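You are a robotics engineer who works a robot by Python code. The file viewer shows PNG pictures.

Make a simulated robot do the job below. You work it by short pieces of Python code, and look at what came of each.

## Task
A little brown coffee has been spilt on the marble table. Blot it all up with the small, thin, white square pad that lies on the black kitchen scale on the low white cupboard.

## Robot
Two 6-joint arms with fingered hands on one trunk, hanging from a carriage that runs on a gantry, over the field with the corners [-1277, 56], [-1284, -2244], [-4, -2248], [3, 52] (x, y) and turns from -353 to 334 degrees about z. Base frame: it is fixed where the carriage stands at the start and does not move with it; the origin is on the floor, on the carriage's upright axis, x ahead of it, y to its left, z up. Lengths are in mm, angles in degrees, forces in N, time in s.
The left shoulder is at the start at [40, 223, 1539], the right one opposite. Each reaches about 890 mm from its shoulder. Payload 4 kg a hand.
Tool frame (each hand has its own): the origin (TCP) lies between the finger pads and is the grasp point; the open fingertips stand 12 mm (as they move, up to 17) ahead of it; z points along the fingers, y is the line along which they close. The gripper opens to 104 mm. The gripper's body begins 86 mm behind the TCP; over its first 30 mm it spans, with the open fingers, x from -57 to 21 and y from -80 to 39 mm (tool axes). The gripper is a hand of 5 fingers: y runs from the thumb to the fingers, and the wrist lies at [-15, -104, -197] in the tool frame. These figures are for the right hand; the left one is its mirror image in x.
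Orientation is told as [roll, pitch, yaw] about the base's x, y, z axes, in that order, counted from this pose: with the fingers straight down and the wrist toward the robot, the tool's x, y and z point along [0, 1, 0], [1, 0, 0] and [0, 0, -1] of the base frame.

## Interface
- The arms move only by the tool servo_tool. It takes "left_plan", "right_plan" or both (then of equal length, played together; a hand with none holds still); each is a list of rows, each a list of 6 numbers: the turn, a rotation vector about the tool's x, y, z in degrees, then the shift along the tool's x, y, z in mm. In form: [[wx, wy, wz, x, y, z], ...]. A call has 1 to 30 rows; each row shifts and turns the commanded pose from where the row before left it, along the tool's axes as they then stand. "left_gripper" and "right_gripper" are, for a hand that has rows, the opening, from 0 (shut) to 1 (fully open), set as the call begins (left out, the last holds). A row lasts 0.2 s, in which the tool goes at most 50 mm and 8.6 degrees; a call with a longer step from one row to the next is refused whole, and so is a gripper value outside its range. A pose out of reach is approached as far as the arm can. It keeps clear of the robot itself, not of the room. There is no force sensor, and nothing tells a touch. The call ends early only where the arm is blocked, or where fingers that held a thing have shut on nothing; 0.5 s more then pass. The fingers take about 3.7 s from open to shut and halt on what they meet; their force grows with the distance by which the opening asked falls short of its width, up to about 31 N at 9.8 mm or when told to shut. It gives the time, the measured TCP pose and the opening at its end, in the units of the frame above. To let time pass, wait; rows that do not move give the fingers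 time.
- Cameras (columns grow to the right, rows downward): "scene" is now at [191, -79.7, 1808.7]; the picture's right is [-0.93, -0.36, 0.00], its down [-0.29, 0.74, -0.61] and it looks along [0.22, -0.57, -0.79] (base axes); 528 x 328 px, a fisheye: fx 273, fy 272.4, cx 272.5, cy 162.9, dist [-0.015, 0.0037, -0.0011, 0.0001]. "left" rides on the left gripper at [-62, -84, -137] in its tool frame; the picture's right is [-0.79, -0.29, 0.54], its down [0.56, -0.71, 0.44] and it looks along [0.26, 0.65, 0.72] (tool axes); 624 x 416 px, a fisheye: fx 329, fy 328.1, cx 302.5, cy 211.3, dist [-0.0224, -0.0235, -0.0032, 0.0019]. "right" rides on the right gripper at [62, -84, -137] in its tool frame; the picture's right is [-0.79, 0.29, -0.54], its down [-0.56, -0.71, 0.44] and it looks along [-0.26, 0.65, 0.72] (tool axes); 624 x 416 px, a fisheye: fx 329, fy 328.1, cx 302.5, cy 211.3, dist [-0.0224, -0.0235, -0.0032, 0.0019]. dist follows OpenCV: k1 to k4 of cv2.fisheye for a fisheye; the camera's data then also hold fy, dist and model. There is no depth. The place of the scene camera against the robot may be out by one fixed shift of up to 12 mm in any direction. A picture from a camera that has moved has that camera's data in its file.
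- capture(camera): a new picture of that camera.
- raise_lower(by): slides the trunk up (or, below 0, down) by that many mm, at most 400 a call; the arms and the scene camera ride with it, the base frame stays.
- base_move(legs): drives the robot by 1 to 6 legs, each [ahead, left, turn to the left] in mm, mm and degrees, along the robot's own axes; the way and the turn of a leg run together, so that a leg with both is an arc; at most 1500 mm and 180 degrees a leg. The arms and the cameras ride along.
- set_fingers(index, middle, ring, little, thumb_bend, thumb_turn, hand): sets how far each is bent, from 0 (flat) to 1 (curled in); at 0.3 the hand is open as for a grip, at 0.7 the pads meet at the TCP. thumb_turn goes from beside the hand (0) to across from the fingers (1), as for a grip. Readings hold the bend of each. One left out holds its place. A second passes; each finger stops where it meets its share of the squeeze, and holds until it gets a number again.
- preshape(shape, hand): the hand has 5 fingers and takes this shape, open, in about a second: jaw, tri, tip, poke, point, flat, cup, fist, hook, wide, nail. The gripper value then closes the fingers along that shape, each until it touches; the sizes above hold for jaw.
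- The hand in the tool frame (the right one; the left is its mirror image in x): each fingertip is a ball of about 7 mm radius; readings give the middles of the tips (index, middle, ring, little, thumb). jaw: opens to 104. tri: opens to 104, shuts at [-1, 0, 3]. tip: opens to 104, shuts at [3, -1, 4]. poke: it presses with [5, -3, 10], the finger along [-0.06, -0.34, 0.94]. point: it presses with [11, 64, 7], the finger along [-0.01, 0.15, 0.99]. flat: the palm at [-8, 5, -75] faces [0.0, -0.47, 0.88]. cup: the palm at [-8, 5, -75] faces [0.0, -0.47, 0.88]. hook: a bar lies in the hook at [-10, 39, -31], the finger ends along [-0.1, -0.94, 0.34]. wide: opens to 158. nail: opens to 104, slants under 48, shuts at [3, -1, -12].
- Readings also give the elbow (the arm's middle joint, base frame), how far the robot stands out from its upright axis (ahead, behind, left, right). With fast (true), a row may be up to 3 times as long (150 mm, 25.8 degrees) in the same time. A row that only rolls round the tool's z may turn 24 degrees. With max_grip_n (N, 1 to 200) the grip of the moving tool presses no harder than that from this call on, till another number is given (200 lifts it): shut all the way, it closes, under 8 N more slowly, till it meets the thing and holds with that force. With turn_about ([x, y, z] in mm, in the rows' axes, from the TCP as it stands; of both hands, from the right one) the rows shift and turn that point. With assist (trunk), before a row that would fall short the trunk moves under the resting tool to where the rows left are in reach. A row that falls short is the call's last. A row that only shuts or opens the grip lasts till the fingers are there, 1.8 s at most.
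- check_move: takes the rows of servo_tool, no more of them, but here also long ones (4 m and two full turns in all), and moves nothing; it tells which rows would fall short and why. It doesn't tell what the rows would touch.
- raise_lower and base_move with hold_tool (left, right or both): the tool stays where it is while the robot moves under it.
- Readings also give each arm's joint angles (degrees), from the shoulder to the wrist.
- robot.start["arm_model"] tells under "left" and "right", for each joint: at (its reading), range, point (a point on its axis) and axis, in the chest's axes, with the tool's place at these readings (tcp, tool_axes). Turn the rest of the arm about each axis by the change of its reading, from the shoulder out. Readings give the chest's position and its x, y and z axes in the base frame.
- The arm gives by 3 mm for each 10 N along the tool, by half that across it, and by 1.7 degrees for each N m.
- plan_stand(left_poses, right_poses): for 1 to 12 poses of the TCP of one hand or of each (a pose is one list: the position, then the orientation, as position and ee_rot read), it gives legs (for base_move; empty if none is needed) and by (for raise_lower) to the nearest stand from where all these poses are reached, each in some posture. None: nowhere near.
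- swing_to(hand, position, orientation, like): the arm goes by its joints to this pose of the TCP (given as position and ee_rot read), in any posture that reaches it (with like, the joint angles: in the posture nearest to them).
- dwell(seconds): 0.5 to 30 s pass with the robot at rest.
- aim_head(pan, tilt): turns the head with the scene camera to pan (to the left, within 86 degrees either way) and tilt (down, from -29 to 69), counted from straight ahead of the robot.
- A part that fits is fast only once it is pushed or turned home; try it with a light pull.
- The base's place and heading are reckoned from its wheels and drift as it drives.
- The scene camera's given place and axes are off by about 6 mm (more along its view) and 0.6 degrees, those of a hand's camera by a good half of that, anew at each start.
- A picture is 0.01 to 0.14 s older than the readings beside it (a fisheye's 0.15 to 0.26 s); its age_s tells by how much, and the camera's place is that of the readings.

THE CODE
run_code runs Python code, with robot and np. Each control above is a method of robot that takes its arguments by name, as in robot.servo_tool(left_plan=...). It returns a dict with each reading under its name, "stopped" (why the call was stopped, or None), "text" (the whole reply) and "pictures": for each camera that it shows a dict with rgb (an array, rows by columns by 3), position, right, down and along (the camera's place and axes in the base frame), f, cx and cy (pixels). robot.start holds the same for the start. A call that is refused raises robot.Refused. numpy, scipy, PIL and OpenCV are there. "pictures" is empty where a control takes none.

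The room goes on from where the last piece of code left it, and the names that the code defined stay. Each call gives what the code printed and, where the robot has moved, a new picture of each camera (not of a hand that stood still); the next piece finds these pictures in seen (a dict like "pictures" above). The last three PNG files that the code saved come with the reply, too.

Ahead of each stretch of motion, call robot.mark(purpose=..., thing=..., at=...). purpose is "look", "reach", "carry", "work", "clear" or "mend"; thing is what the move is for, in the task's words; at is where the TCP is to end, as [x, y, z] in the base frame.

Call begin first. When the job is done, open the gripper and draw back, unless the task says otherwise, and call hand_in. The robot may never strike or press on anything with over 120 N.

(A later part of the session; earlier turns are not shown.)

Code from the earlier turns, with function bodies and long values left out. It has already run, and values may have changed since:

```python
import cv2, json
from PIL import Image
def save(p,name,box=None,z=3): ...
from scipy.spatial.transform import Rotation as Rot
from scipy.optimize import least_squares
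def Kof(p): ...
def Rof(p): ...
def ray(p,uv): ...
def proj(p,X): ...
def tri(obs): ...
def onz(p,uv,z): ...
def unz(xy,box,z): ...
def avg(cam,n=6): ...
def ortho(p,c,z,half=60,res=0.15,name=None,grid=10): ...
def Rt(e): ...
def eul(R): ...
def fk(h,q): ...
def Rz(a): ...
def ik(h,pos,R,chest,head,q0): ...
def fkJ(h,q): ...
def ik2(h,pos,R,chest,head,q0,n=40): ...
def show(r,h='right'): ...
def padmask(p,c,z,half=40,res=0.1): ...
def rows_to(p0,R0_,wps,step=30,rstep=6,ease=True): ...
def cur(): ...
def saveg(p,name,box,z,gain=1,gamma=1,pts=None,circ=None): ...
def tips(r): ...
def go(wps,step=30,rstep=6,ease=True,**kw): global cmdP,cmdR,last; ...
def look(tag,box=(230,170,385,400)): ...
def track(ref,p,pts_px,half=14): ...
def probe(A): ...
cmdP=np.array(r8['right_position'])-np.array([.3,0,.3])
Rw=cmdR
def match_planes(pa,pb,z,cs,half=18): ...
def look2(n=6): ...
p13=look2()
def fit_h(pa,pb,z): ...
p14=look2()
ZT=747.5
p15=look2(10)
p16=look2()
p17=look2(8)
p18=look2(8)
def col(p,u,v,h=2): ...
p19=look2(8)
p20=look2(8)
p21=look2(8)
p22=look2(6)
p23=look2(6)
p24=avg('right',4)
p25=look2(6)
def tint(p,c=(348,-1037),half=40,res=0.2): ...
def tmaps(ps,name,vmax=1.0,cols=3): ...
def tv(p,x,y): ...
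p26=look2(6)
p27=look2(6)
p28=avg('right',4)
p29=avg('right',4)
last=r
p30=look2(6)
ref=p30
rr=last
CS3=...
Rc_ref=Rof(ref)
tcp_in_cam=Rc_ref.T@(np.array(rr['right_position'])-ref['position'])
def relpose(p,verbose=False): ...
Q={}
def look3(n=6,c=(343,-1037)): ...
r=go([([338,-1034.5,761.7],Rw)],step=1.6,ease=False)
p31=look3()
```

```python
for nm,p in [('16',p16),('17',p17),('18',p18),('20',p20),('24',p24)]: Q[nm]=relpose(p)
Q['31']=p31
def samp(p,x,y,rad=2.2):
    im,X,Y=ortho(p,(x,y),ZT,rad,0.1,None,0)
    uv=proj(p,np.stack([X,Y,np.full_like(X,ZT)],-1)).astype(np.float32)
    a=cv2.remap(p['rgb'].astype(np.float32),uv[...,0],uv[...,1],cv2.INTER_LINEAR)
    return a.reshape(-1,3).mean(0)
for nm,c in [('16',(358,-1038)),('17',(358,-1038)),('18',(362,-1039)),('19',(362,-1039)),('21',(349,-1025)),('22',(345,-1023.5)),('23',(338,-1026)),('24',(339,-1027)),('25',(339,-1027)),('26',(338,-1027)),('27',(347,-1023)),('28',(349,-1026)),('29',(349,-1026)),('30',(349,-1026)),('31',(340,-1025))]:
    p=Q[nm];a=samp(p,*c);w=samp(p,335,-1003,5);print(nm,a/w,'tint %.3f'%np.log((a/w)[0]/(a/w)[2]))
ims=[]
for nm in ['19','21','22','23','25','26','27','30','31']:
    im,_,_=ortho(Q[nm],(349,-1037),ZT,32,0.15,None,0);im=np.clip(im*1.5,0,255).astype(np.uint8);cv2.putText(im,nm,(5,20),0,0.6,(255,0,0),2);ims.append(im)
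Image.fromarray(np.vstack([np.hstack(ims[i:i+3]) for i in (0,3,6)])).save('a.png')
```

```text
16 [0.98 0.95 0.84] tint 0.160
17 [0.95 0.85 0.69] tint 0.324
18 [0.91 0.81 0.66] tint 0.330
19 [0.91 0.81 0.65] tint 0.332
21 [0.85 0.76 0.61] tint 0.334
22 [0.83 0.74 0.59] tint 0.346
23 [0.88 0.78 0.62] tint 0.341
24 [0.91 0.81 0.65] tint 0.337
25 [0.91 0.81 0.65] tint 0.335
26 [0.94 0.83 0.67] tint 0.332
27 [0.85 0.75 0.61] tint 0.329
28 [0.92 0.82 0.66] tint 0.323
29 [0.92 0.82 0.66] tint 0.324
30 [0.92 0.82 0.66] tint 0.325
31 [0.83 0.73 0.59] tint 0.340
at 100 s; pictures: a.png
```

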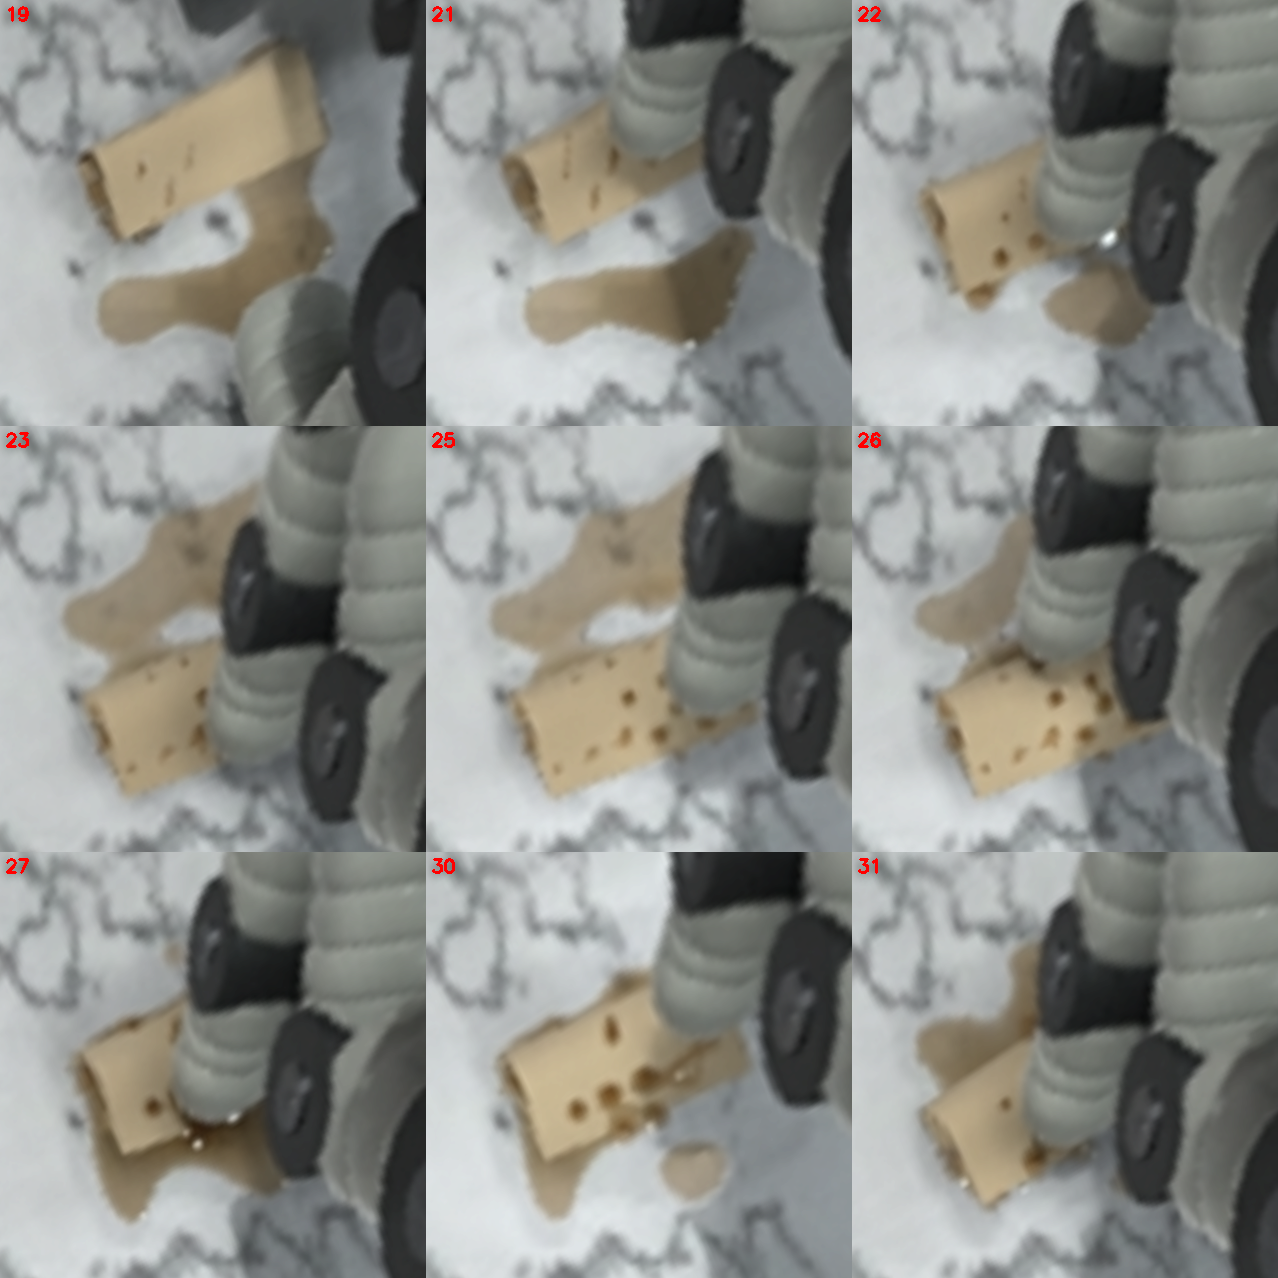

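```python
robot.mark(purpose='work',thing='wipe the pad over the last spot and off the spill',at=[320,-1040,762])
r=go([([337,-1035,761.2],Rw),([320,-1040,761.2],Rw)],step=1.5,ease=False)
p32=look3();Q['32']=p32
tmaps([('31',p31),('32',p32)],'c.png',1.6,2)
```

```text
t 102.8 stopped None
   right_position [320.7, -1040.2, 763.1]
   right_ee_rot [0.0, 0.3, 0.4]
   right_grip_width 0.2
   right_bend [0.71, 0.93, 0.95, 0.96, 1.0, 1.0]
   right_fingertips [[4.7, 0.5, 2.9], [-10.2, -3.2, -46.8], [-26.1, -6.7, -54.6], [-41.9, -10.0, -62.0], [6.6, -3.5, -41.0]]
   right_joint angles [-35.1, 8.0, 0.0, 99.0, -32.7, -46.1, 74.6]
   robot x, y, heading [-121.2, -965.2, 49.8]
   chest position [-121.7, -968.1, 1384.0]
   cmd [  320.  -1040.    761.2] err [ 0.7 -0.2  1.9]
   n 100 res 0.037 tcp [  320.38 -1040.12   762.73]
at 103 s; pictures: scene, right, b.png, c.png
```

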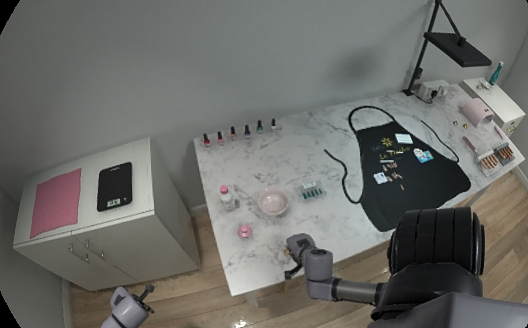

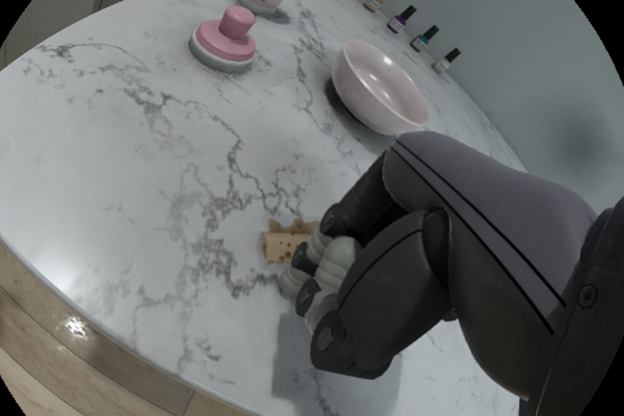

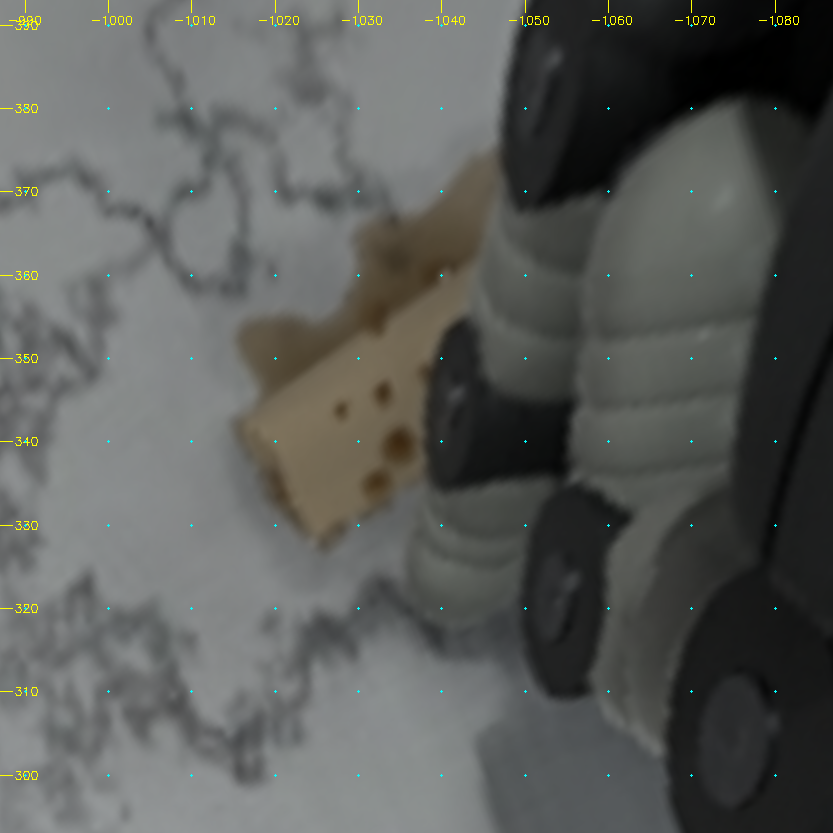

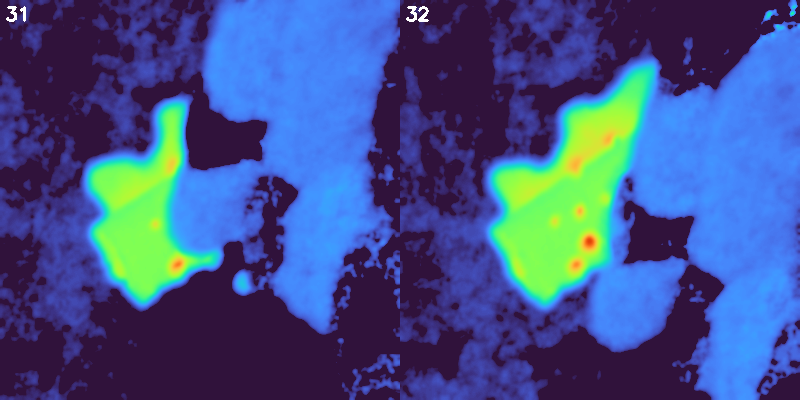

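```python
robot.mark(purpose='mend',thing='take the white pad in a pinch again',at=[343,-1034,749])
Rp=Rt([0,0,18])
r=go([([322,-1040,772],Rw),([346,-1036,792],Rp)],step=10,rstep=4)
p33=look3();Q['33']=p33
saveg(p33,'a.png',(200,240,320,360),9,1.15,0.8)
tmaps([('32',p32),('33',p33)],'c.png',1.6,2)
```

```text
t 104.8 stopped None
   right_position [347.0, -1036.5, 792.5]
   right_ee_rot [-0.1, 0.4, 18.2]
   right_grip_width 0.2
   right_bend [0.71, 0.93, 0.95, 0.96, 1.0, 1.0]
   right_fingertips [[4.7, 0.5, 2.9], [-10.2, -3.2, -46.8], [-26.1, -6.7, -54.6], [-41.9, -10.0, -62.0], [6.6, -3.5, -41.0]]
   right_joint angles [-37.5, 17.2, 0.0, 105.6, -18.0, -41.5, 56.4]
   robot x, y, heading [-121.2, -965.2, 49.8]
   chest position [-121.7, -968.1, 1384.1]
   cmd [  346. -1036.   792.] err [ 1.  -0.5  0.5]
   n 98 res 0.067 tcp [  345.68 -1036.25   792.91]
at 105 s; pictures: scene, right, b.png, a.png, c.png
```

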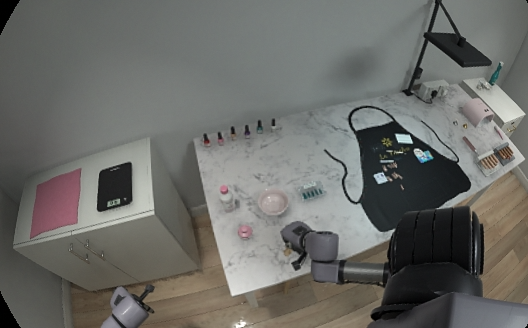

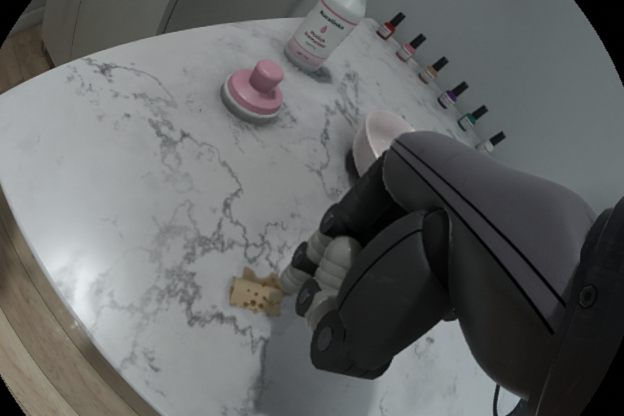

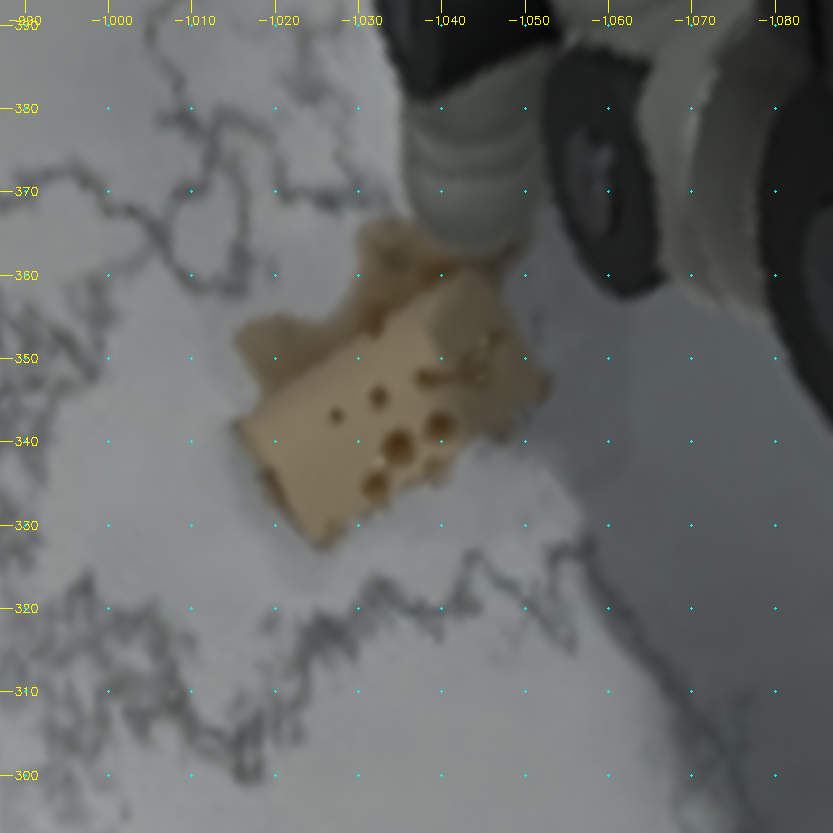

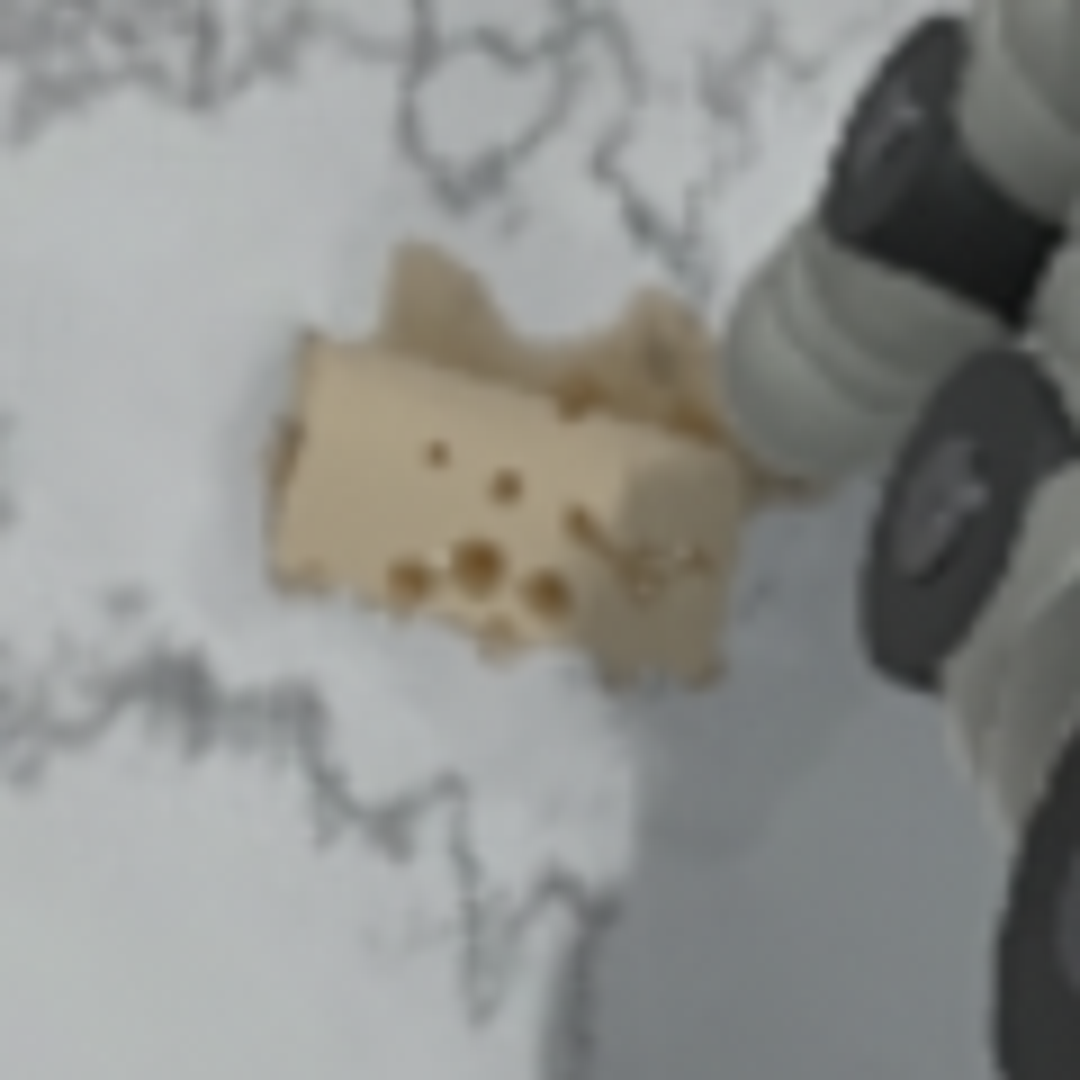

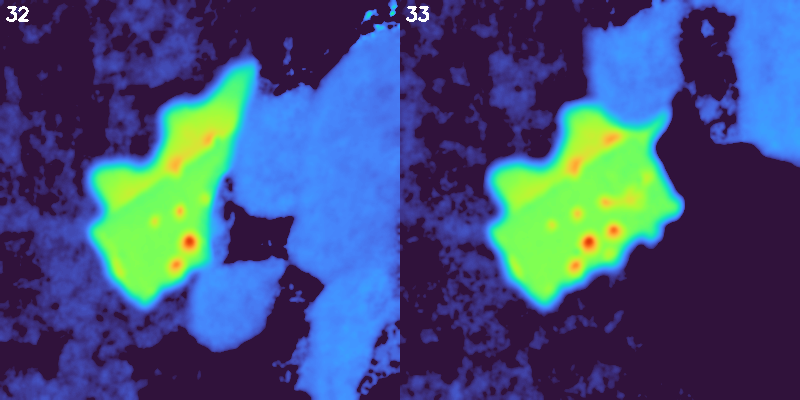

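```python
r=robot.preshape(shape='nail',hand='right');last=r;show(r)
r=go([([345.3,-1033,765],Rp)],step=3.5,right_gripper=0.3)
p34=look3();Q['34']=p34
T=tips(last);saveg(p34,'a.png',(225,215,375,365),7,1.15,0.8)
```

```text
t 105.7 stopped None
   right_position [346.9, -1036.4, 792.0]
   right_ee_rot [-0.1, 0.4, 18.1]
   right_grip_width 97.7
   right_bend [0.31, 0.93, 0.95, 0.96, 0.34, 0.98]
   right_fingertips [[11.8, 56.8, 2.8], [-10.2, -3.2, -46.8], [-26.1, -6.7, -54.6], [-41.9, -10.0, -62.0], [-0.5, -56.8, 1.9]]
   right_joint angles [-37.4, 17.1, 0.0, 105.5, -18.1, -41.4, 56.5]
   robot x, y, heading [-121.2, -965.2, 49.8]
   chest position [-121.7, -968.1, 1384.0]
t 108.3 stopped None
   right_position [345.9, -1033.1, 766.0]
   right_ee_rot [-0.1, 0.4, 18.1]
   right_grip_width 31.1
   right_bend [0.71, 0.94, 0.96, 0.97, 0.5, 1.0]
   right_fingertips [[8.0, 21.2, -11.6], [-10.3, -3.5, -47.5], [-25.9, -7.1, -56.3], [-41.6, -9.8, -63.3], [1.4, -22.2, -12.9]]
   right_joint angles [-35.0, 15.0, 0.0, 99.2, -20.3, -37.4, 56.8]
   robot x, y, heading [-121.2, -965.2, 49.8]
   chest position [-121.7, -968.2, 1384.0]
   cmd [  345.3 -1033.    765. ] err [ 0.6 -0.1  1. ]
   n 90 res 0.046 tcp [  344.7  -1033.95   765.65]
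at 108 s; pictures: scene, right, b.png, a.png
```

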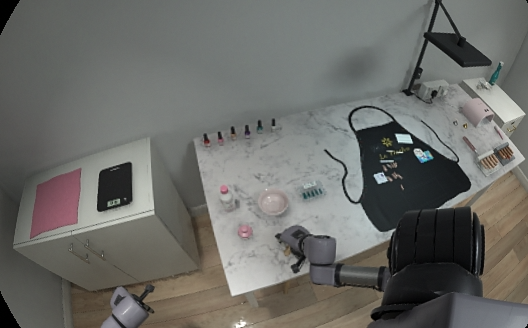

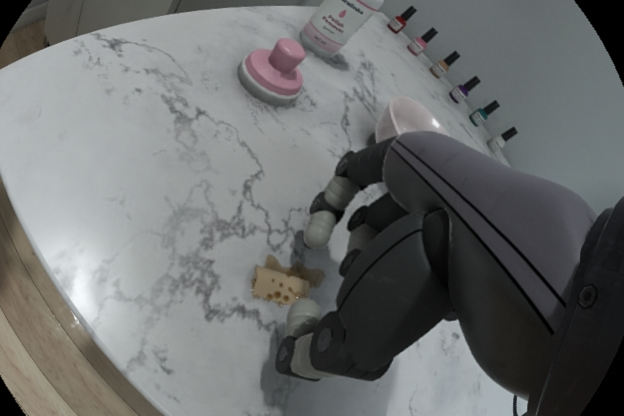

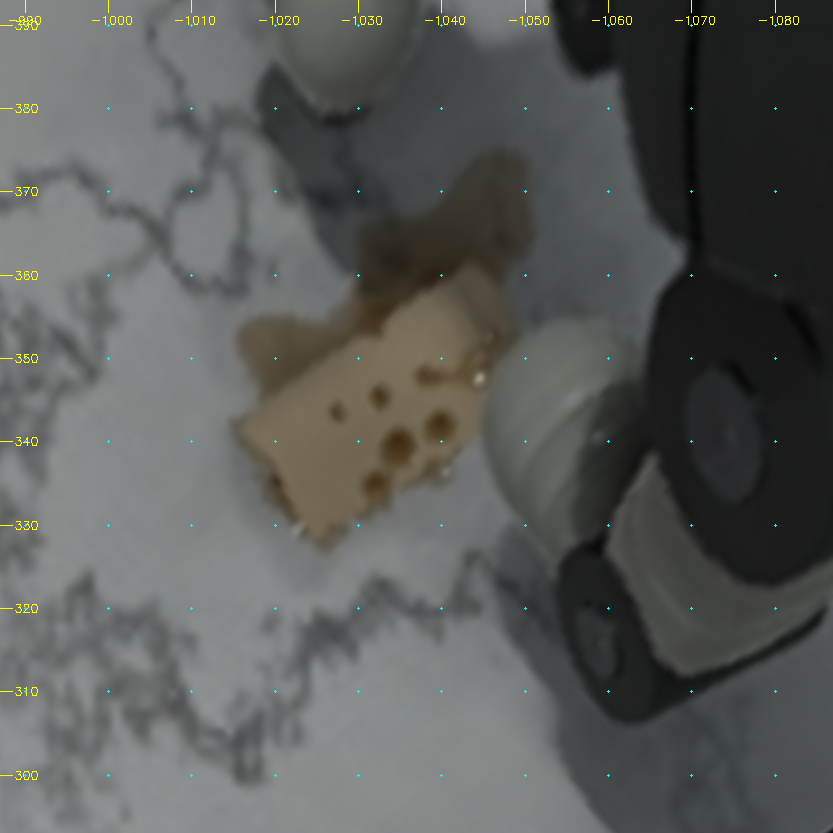

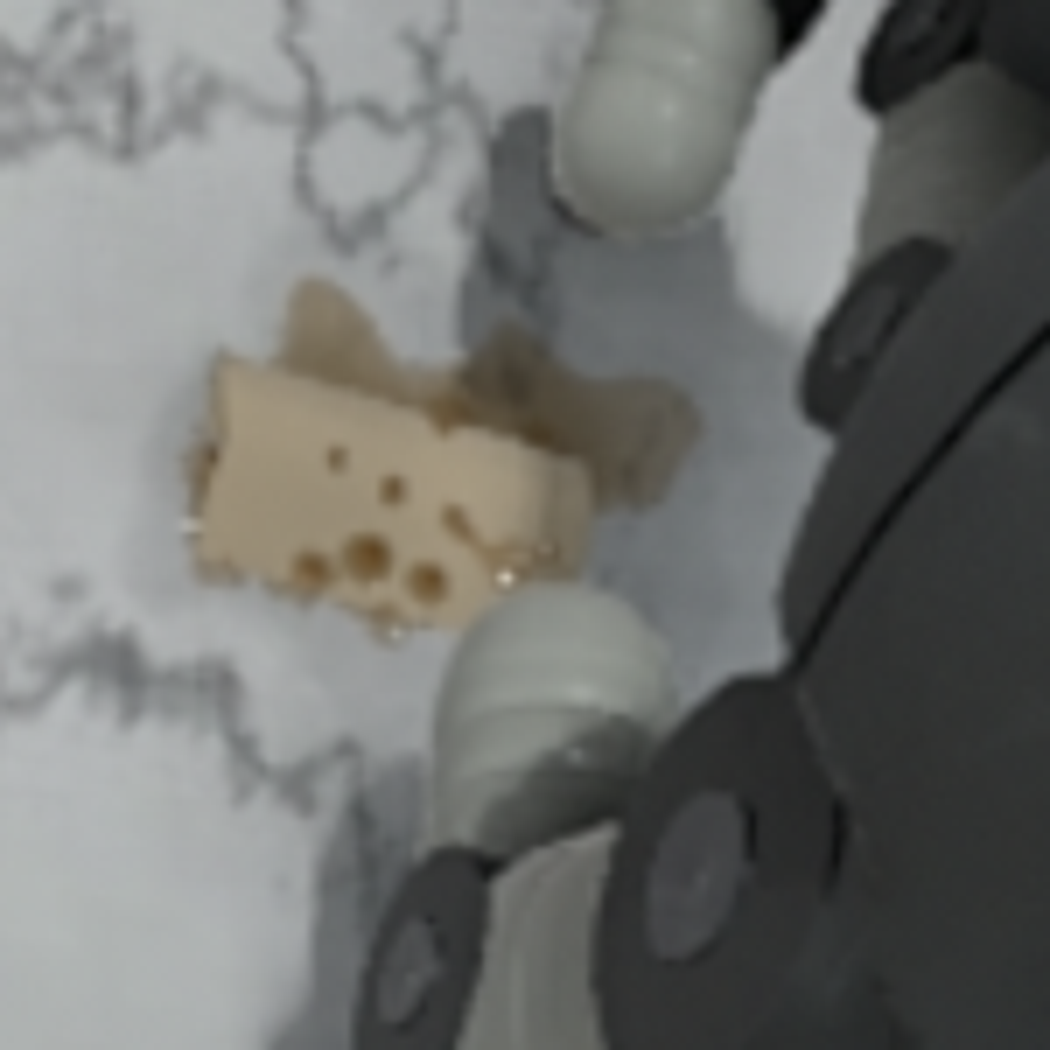

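```python
r=go([([345,-1033,746.2],Rp)],step=6)
r=robot.servo_tool(right_plan=[[0]*6]*7,right_gripper=0.04,max_grip_n=4);last=r;show(r)
p35=look3();Q['35']=p35
saveg(p35,'a.png',(225,215,375,365),7,1.15,0.8)
```

```text
t 109.9 stopped None
   right_position [345.8, -1033.4, 746.9]
   right_ee_rot [-0.1, 0.4, 18.1]
   right_grip_width 31.2
   right_bend [0.7, 0.93, 0.95, 0.96, 0.5, 1.0]
   right_fingertips [[7.8, 21.7, -12.0], [-9.6, -4.0, -46.3], [-25.9, -7.1, -56.3], [-42.0, -10.3, -62.1], [1.3, -24.1, -12.8]]
   right_joint angles [-33.4, 14.0, 0.0, 94.6, -22.1, -34.3, 57.9]
   robot x, y, heading [-121.2, -965.2, 49.8]
   chest position [-121.7, -968.0, 1384.1]
   cmd [  345.  -1033.    746.2] err [ 0.8 -0.4  0.7]
t 112.5 stopped None
   right_position [345.9, -1033.6, 747.0]
   right_ee_rot [-0.1, 0.4, 18.1]
   right_grip_width 4.2
   right_bend [0.74, 0.93, 0.95, 0.96, 0.53, 1.0]
   right_fingertips [[7.1, 9.1, -12.3], [-9.6, -4.0, -46.3], [-26.0, -7.6, -54.8], [-42.0, -10.3, -62.1], [1.4, -9.4, -12.4]]
   right_joint angles [-33.4, 14.0, 0.0, 94.6, -22.1, -34.3, 57.9]
   robot x, y, heading [-121.2, -965.2, 49.8]
   chest position [-121.7, -968.1, 1384.0]
   n 88 res 0.063 tcp [  344.44 -1034.09   746.98]
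at 113 s; pictures: scene, right, b.png, a.png
```

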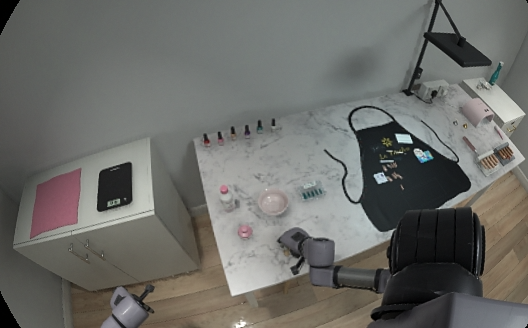

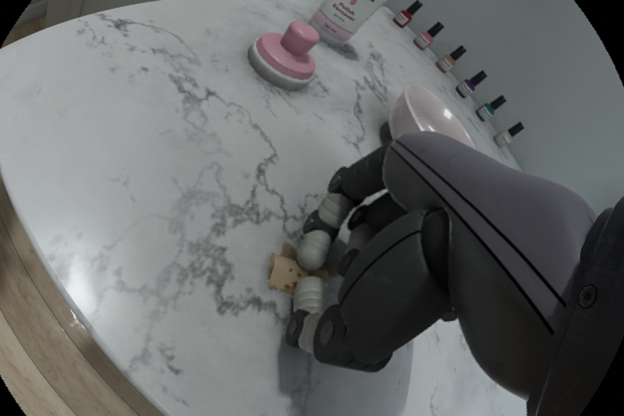

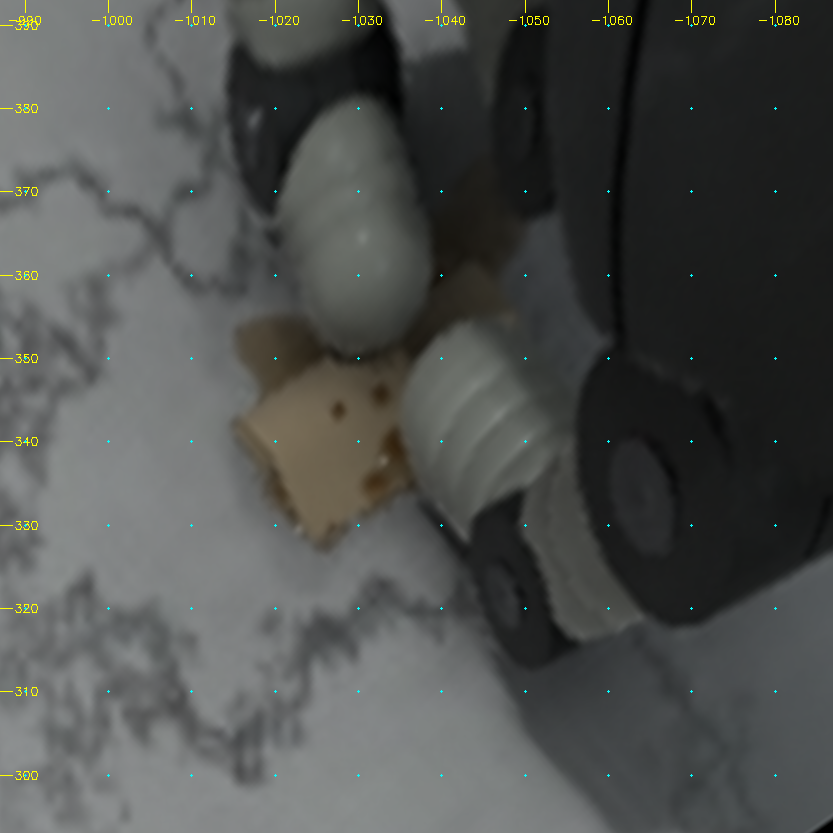

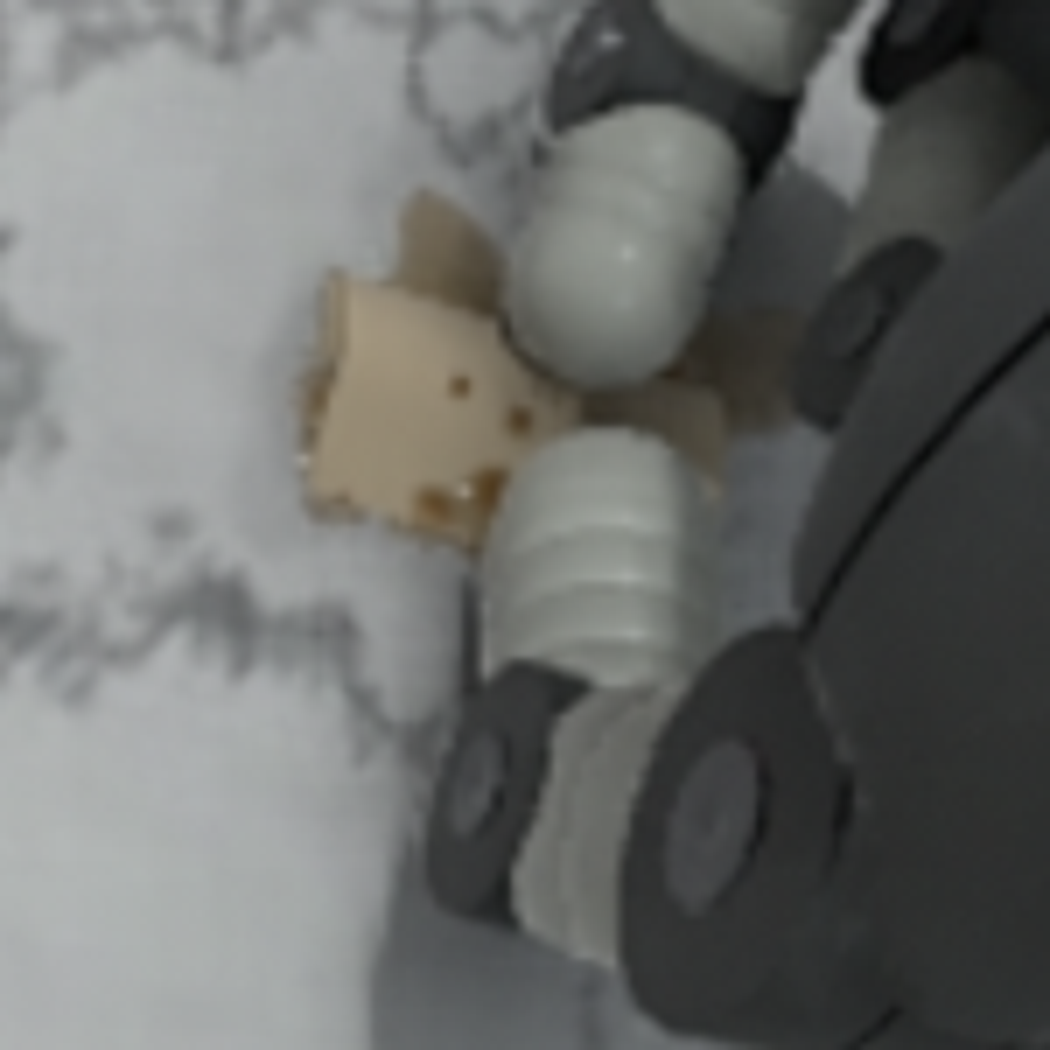

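```python
r=robot.servo_tool(right_plan=[[0]*6]*4+[[0,0,0,0,0,1.25]]*2,right_gripper=0.26);last=r;show(r);cmdP=cmdP+[0,0,-2.5];print(cmdP)
p36=look3();Q['36']=p36
saveg(p36,'a.png',(225,215,375,365),7,1.15,0.8)
```

```text
t 114.7 stopped None
   right_position [344.8, -1034.4, 745.4]
   right_ee_rot [-0.1, 0.3, 18.2]
   right_grip_width 26.6
   right_bend [0.71, 0.93, 0.95, 0.96, 0.5, 1.0]
   right_fingertips [[8.0, 20.4, -12.5], [-9.6, -4.0, -46.3], [-26.0, -7.6, -54.8], [-42.0, -10.3, -62.1], [0.9, -21.3, -13.1]]
   right_joint angles [-33.4, 13.9, 0.0, 94.0, -22.5, -33.7, 58.3]
   robot x, y, heading [-121.2, -965.2, 49.8]
   chest position [-121.6, -968.1, 1384.1]
[  345.  -1033.    743.7]
   n 88 res 0.058 tcp [  343.84 -1035.04   744.74]
at 115 s; pictures: scene, right, b.png, a.png
```

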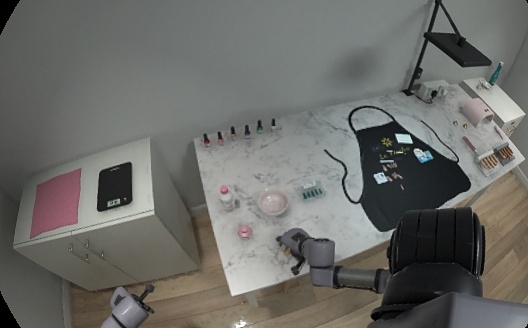

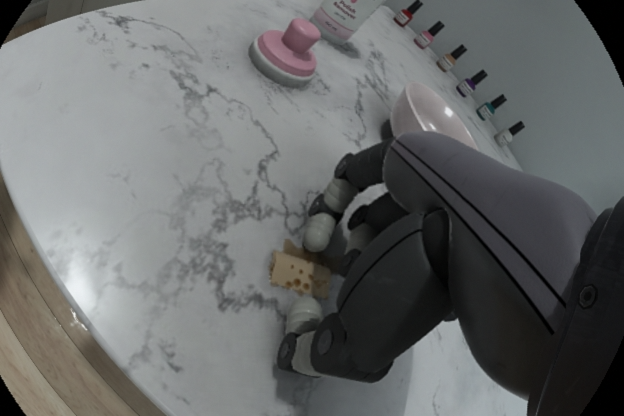

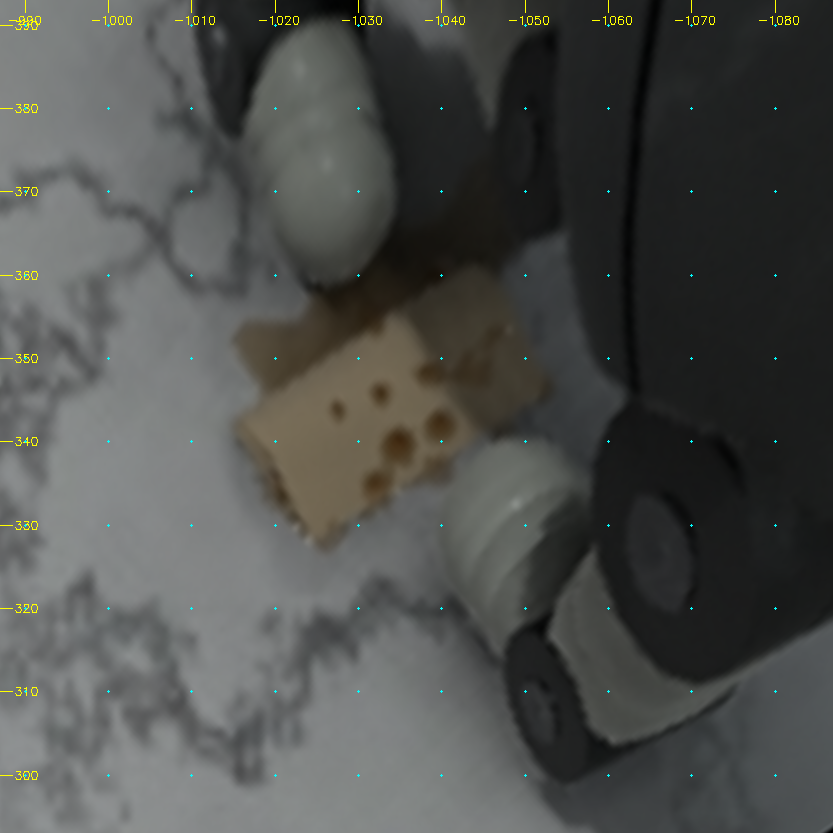

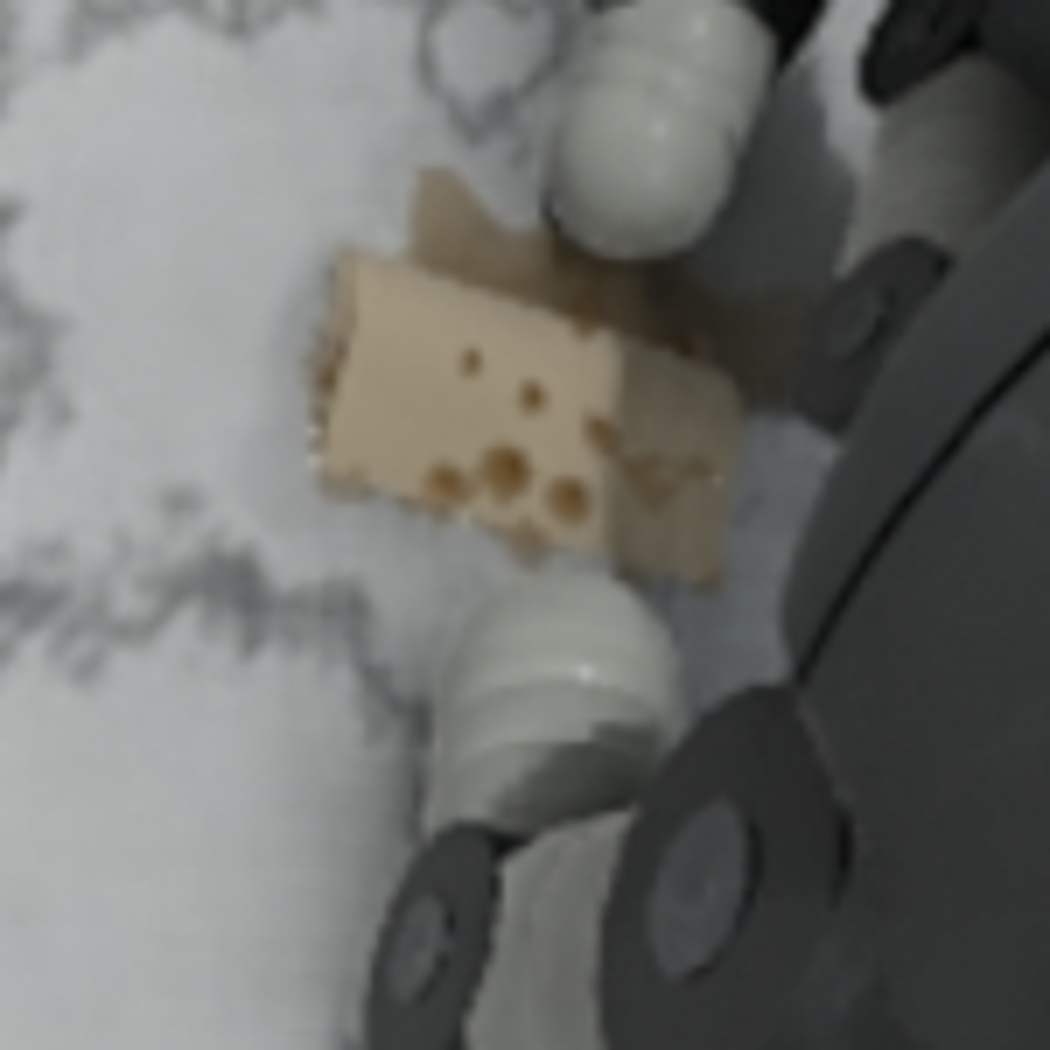

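```python
r=go([([345.5,-1032.5,741.2],Rp)],step=1.5)
p37=look3();Q['37']=p37
print(track(p36,p37,[(317,238),(303,308),(286,352)]))
```

```text
t 115.2 stopped None
   right_position [345.0, -1034.3, 745.1]
   right_ee_rot [0.0, 0.3, 18.2]
   right_grip_width 27.2
   right_bend [0.71, 0.93, 0.95, 0.96, 0.5, 1.0]
   right_fingertips [[7.5, 19.4, -12.2], [-9.6, -4.0, -46.3], [-26.0, -7.6, -54.8], [-42.0, -10.3, -62.1], [0.9, -21.3, -13.1]]
   right_joint angles [-33.3, 13.9, 0.0, 93.9, -22.5, -33.7, 58.3]
   robot x, y, heading [-121.2, -965.2, 49.8]
   chest position [-121.6, -968.2, 1384.1]
   cmd [  345.5 -1032.5   741.2] err [-0.5 -1.8  3.9]
   n 86 res 0.055 tcp [  344.01 -1035.03   744.46]
[[0.25 0.04 1.  ]
 [0.12 0.18 1.  ]
 [0.02 0.37 1.  ]]
at 115 s; pictures: scene, b.png
```

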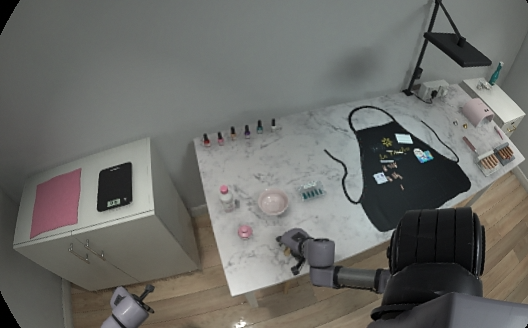

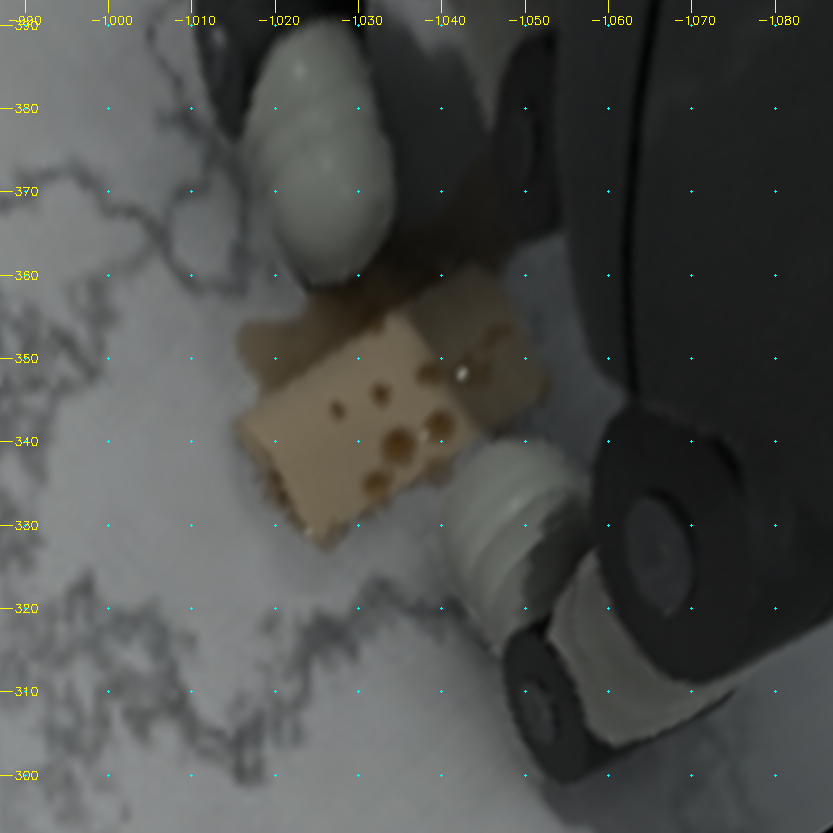

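```python
r=robot.servo_tool(right_plan=[[0,0,0,0,0,-1.0]]+[[0]*6]*6,right_gripper=0.03,max_grip_n=5);last=r;show(r);cmdP=cmdP+[0,0,1]
p38=look3();Q['38']=p38
saveg(p38,'a.png',(225,215,375,365),7,1.15,0.8)
```

```text
t 118.3 stopped None
   right_position [345.7, -1034.5, 744.6]
   right_ee_rot [-0.1, 0.4, 18.2]
   right_grip_width 1.3
   right_bend [0.76, 0.94, 0.96, 0.97, 0.52, 1.0]
   right_fingertips [[5.3, 3.7, -13.2], [-9.9, -4.0, -49.3], [-25.9, -6.7, -57.4], [-41.1, -10.3, -63.7], [-0.1, -10.0, -13.9]]
   right_joint angles [-33.2, 13.7, 0.0, 93.9, -22.5, -33.8, 58.2]
   robot x, y, heading [-121.2, -965.2, 49.8]
   chest position [-121.6, -968.1, 1384.1]
   n 86 res 0.052 tcp [  343.62 -1034.25   743.9 ]
at 118 s; pictures: scene, right, b.png, a.png
```

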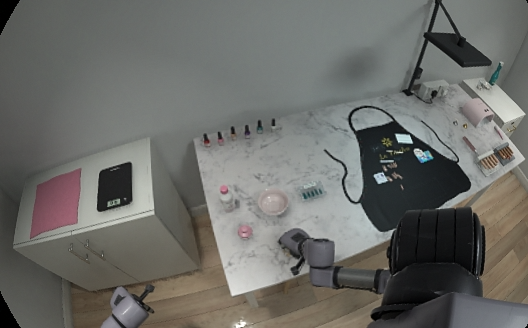

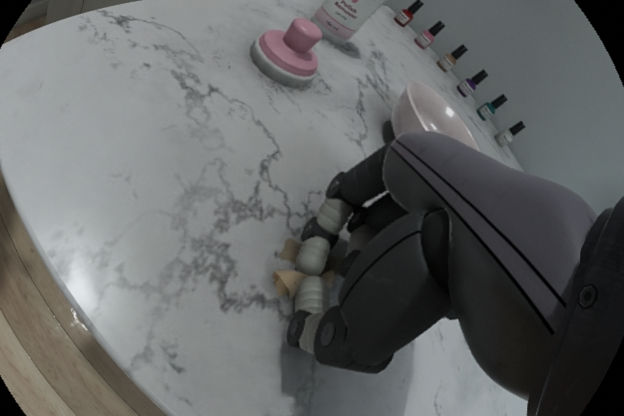

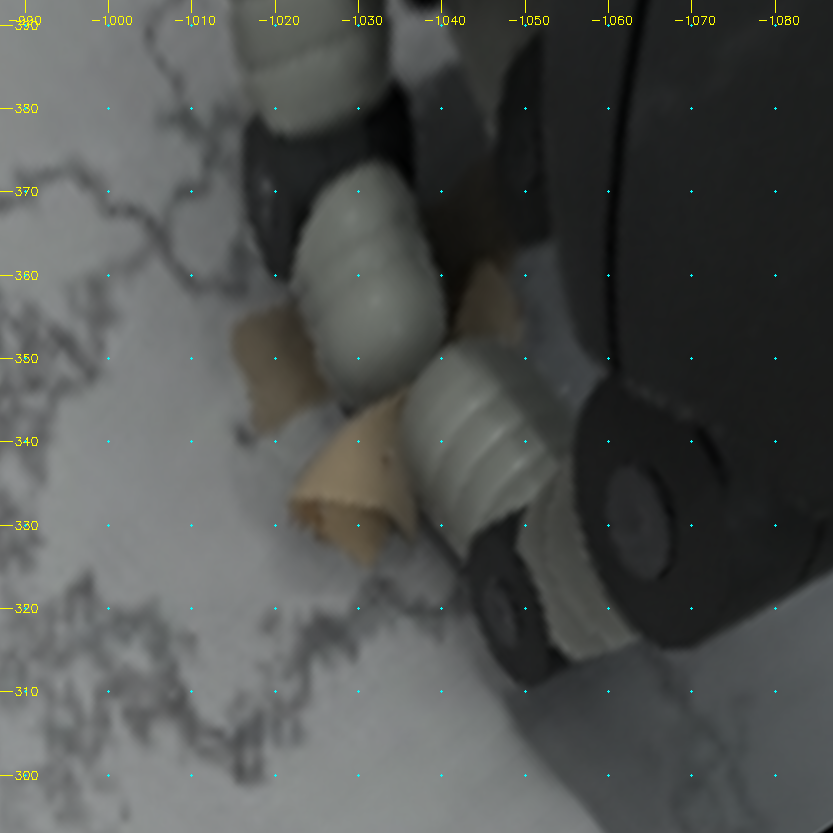

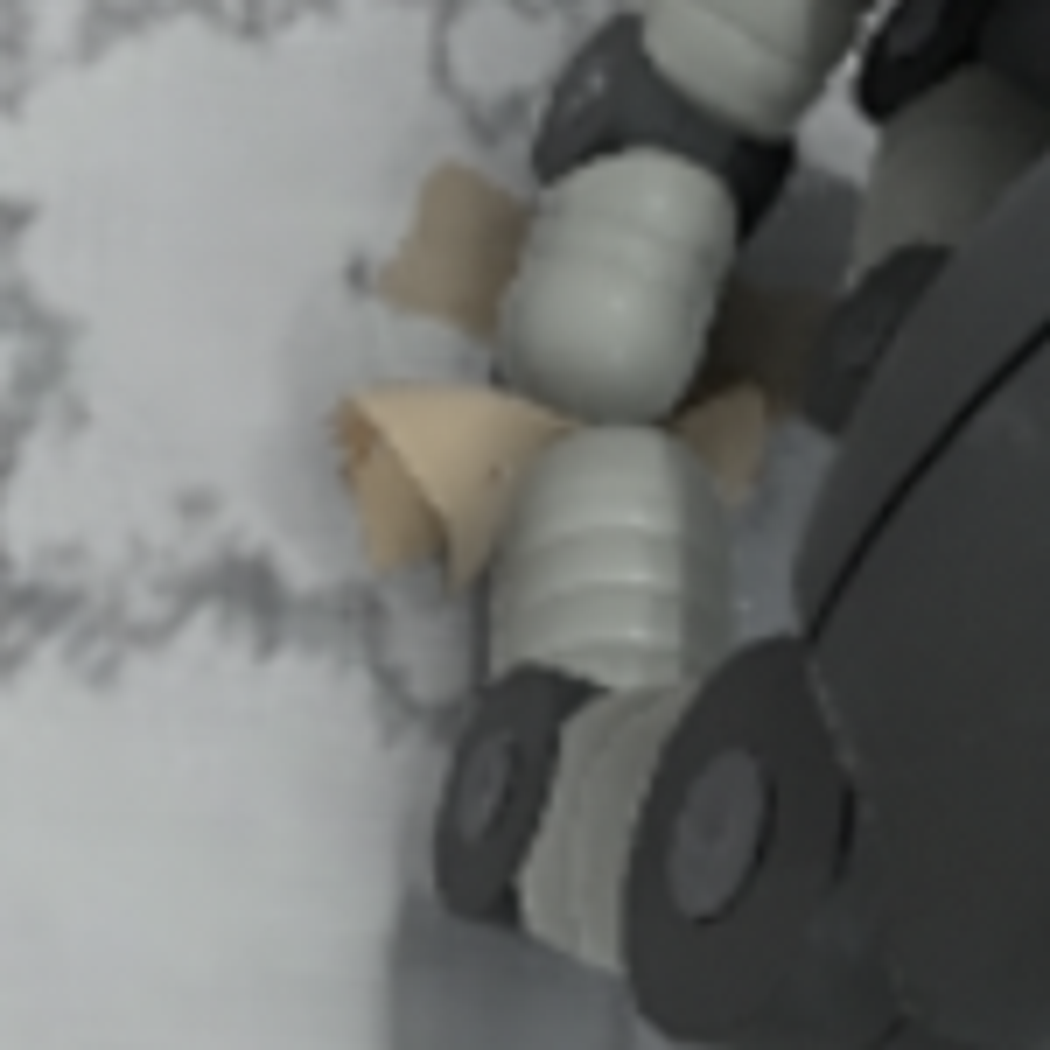

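```python
robot.mark(purpose='work',thing='lift the pad off the blotted coffee',at=[348,-1035,795])
r=go([([345.5,-1032.5,760],Rp),([348,-1035,795],Rp)],step=6)
p39=look3();Q['39']=p39
saveg(p39,'a.png',(215,215,365,365),7,1.15,0.8)
tmaps([('17',Q['17']),('39',p39)],'c.png',1.6,2)
```

```text
t 120.8 stopped None
   right_position [349.3, -1034.5, 795.9]
   right_ee_rot [-0.1, 0.4, 18.1]
   right_grip_width 0.8
   right_bend [0.76, 0.94, 0.96, 0.97, 0.52, 1.0]
   right_fingertips [[5.9, 4.1, -11.7], [-10.5, -3.8, -48.1], [-25.9, -6.7, -57.4], [-42.3, -10.2, -62.7], [-0.3, -9.5, -12.7]]
   right_joint angles [-37.5, 17.5, 0.0, 106.4, -17.6, -42.2, 56.3]
   robot x, y, heading [-121.2, -965.2, 49.8]
   chest position [-121.7, -968.1, 1384.1]
   cmd [  348. -1035.   795.] err [1.3 0.5 0.9]
   n 93 res 0.041 tcp [  347.35 -1035.71   795.8 ]
at 121 s; pictures: scene, right, b.png, a.png, c.png
```

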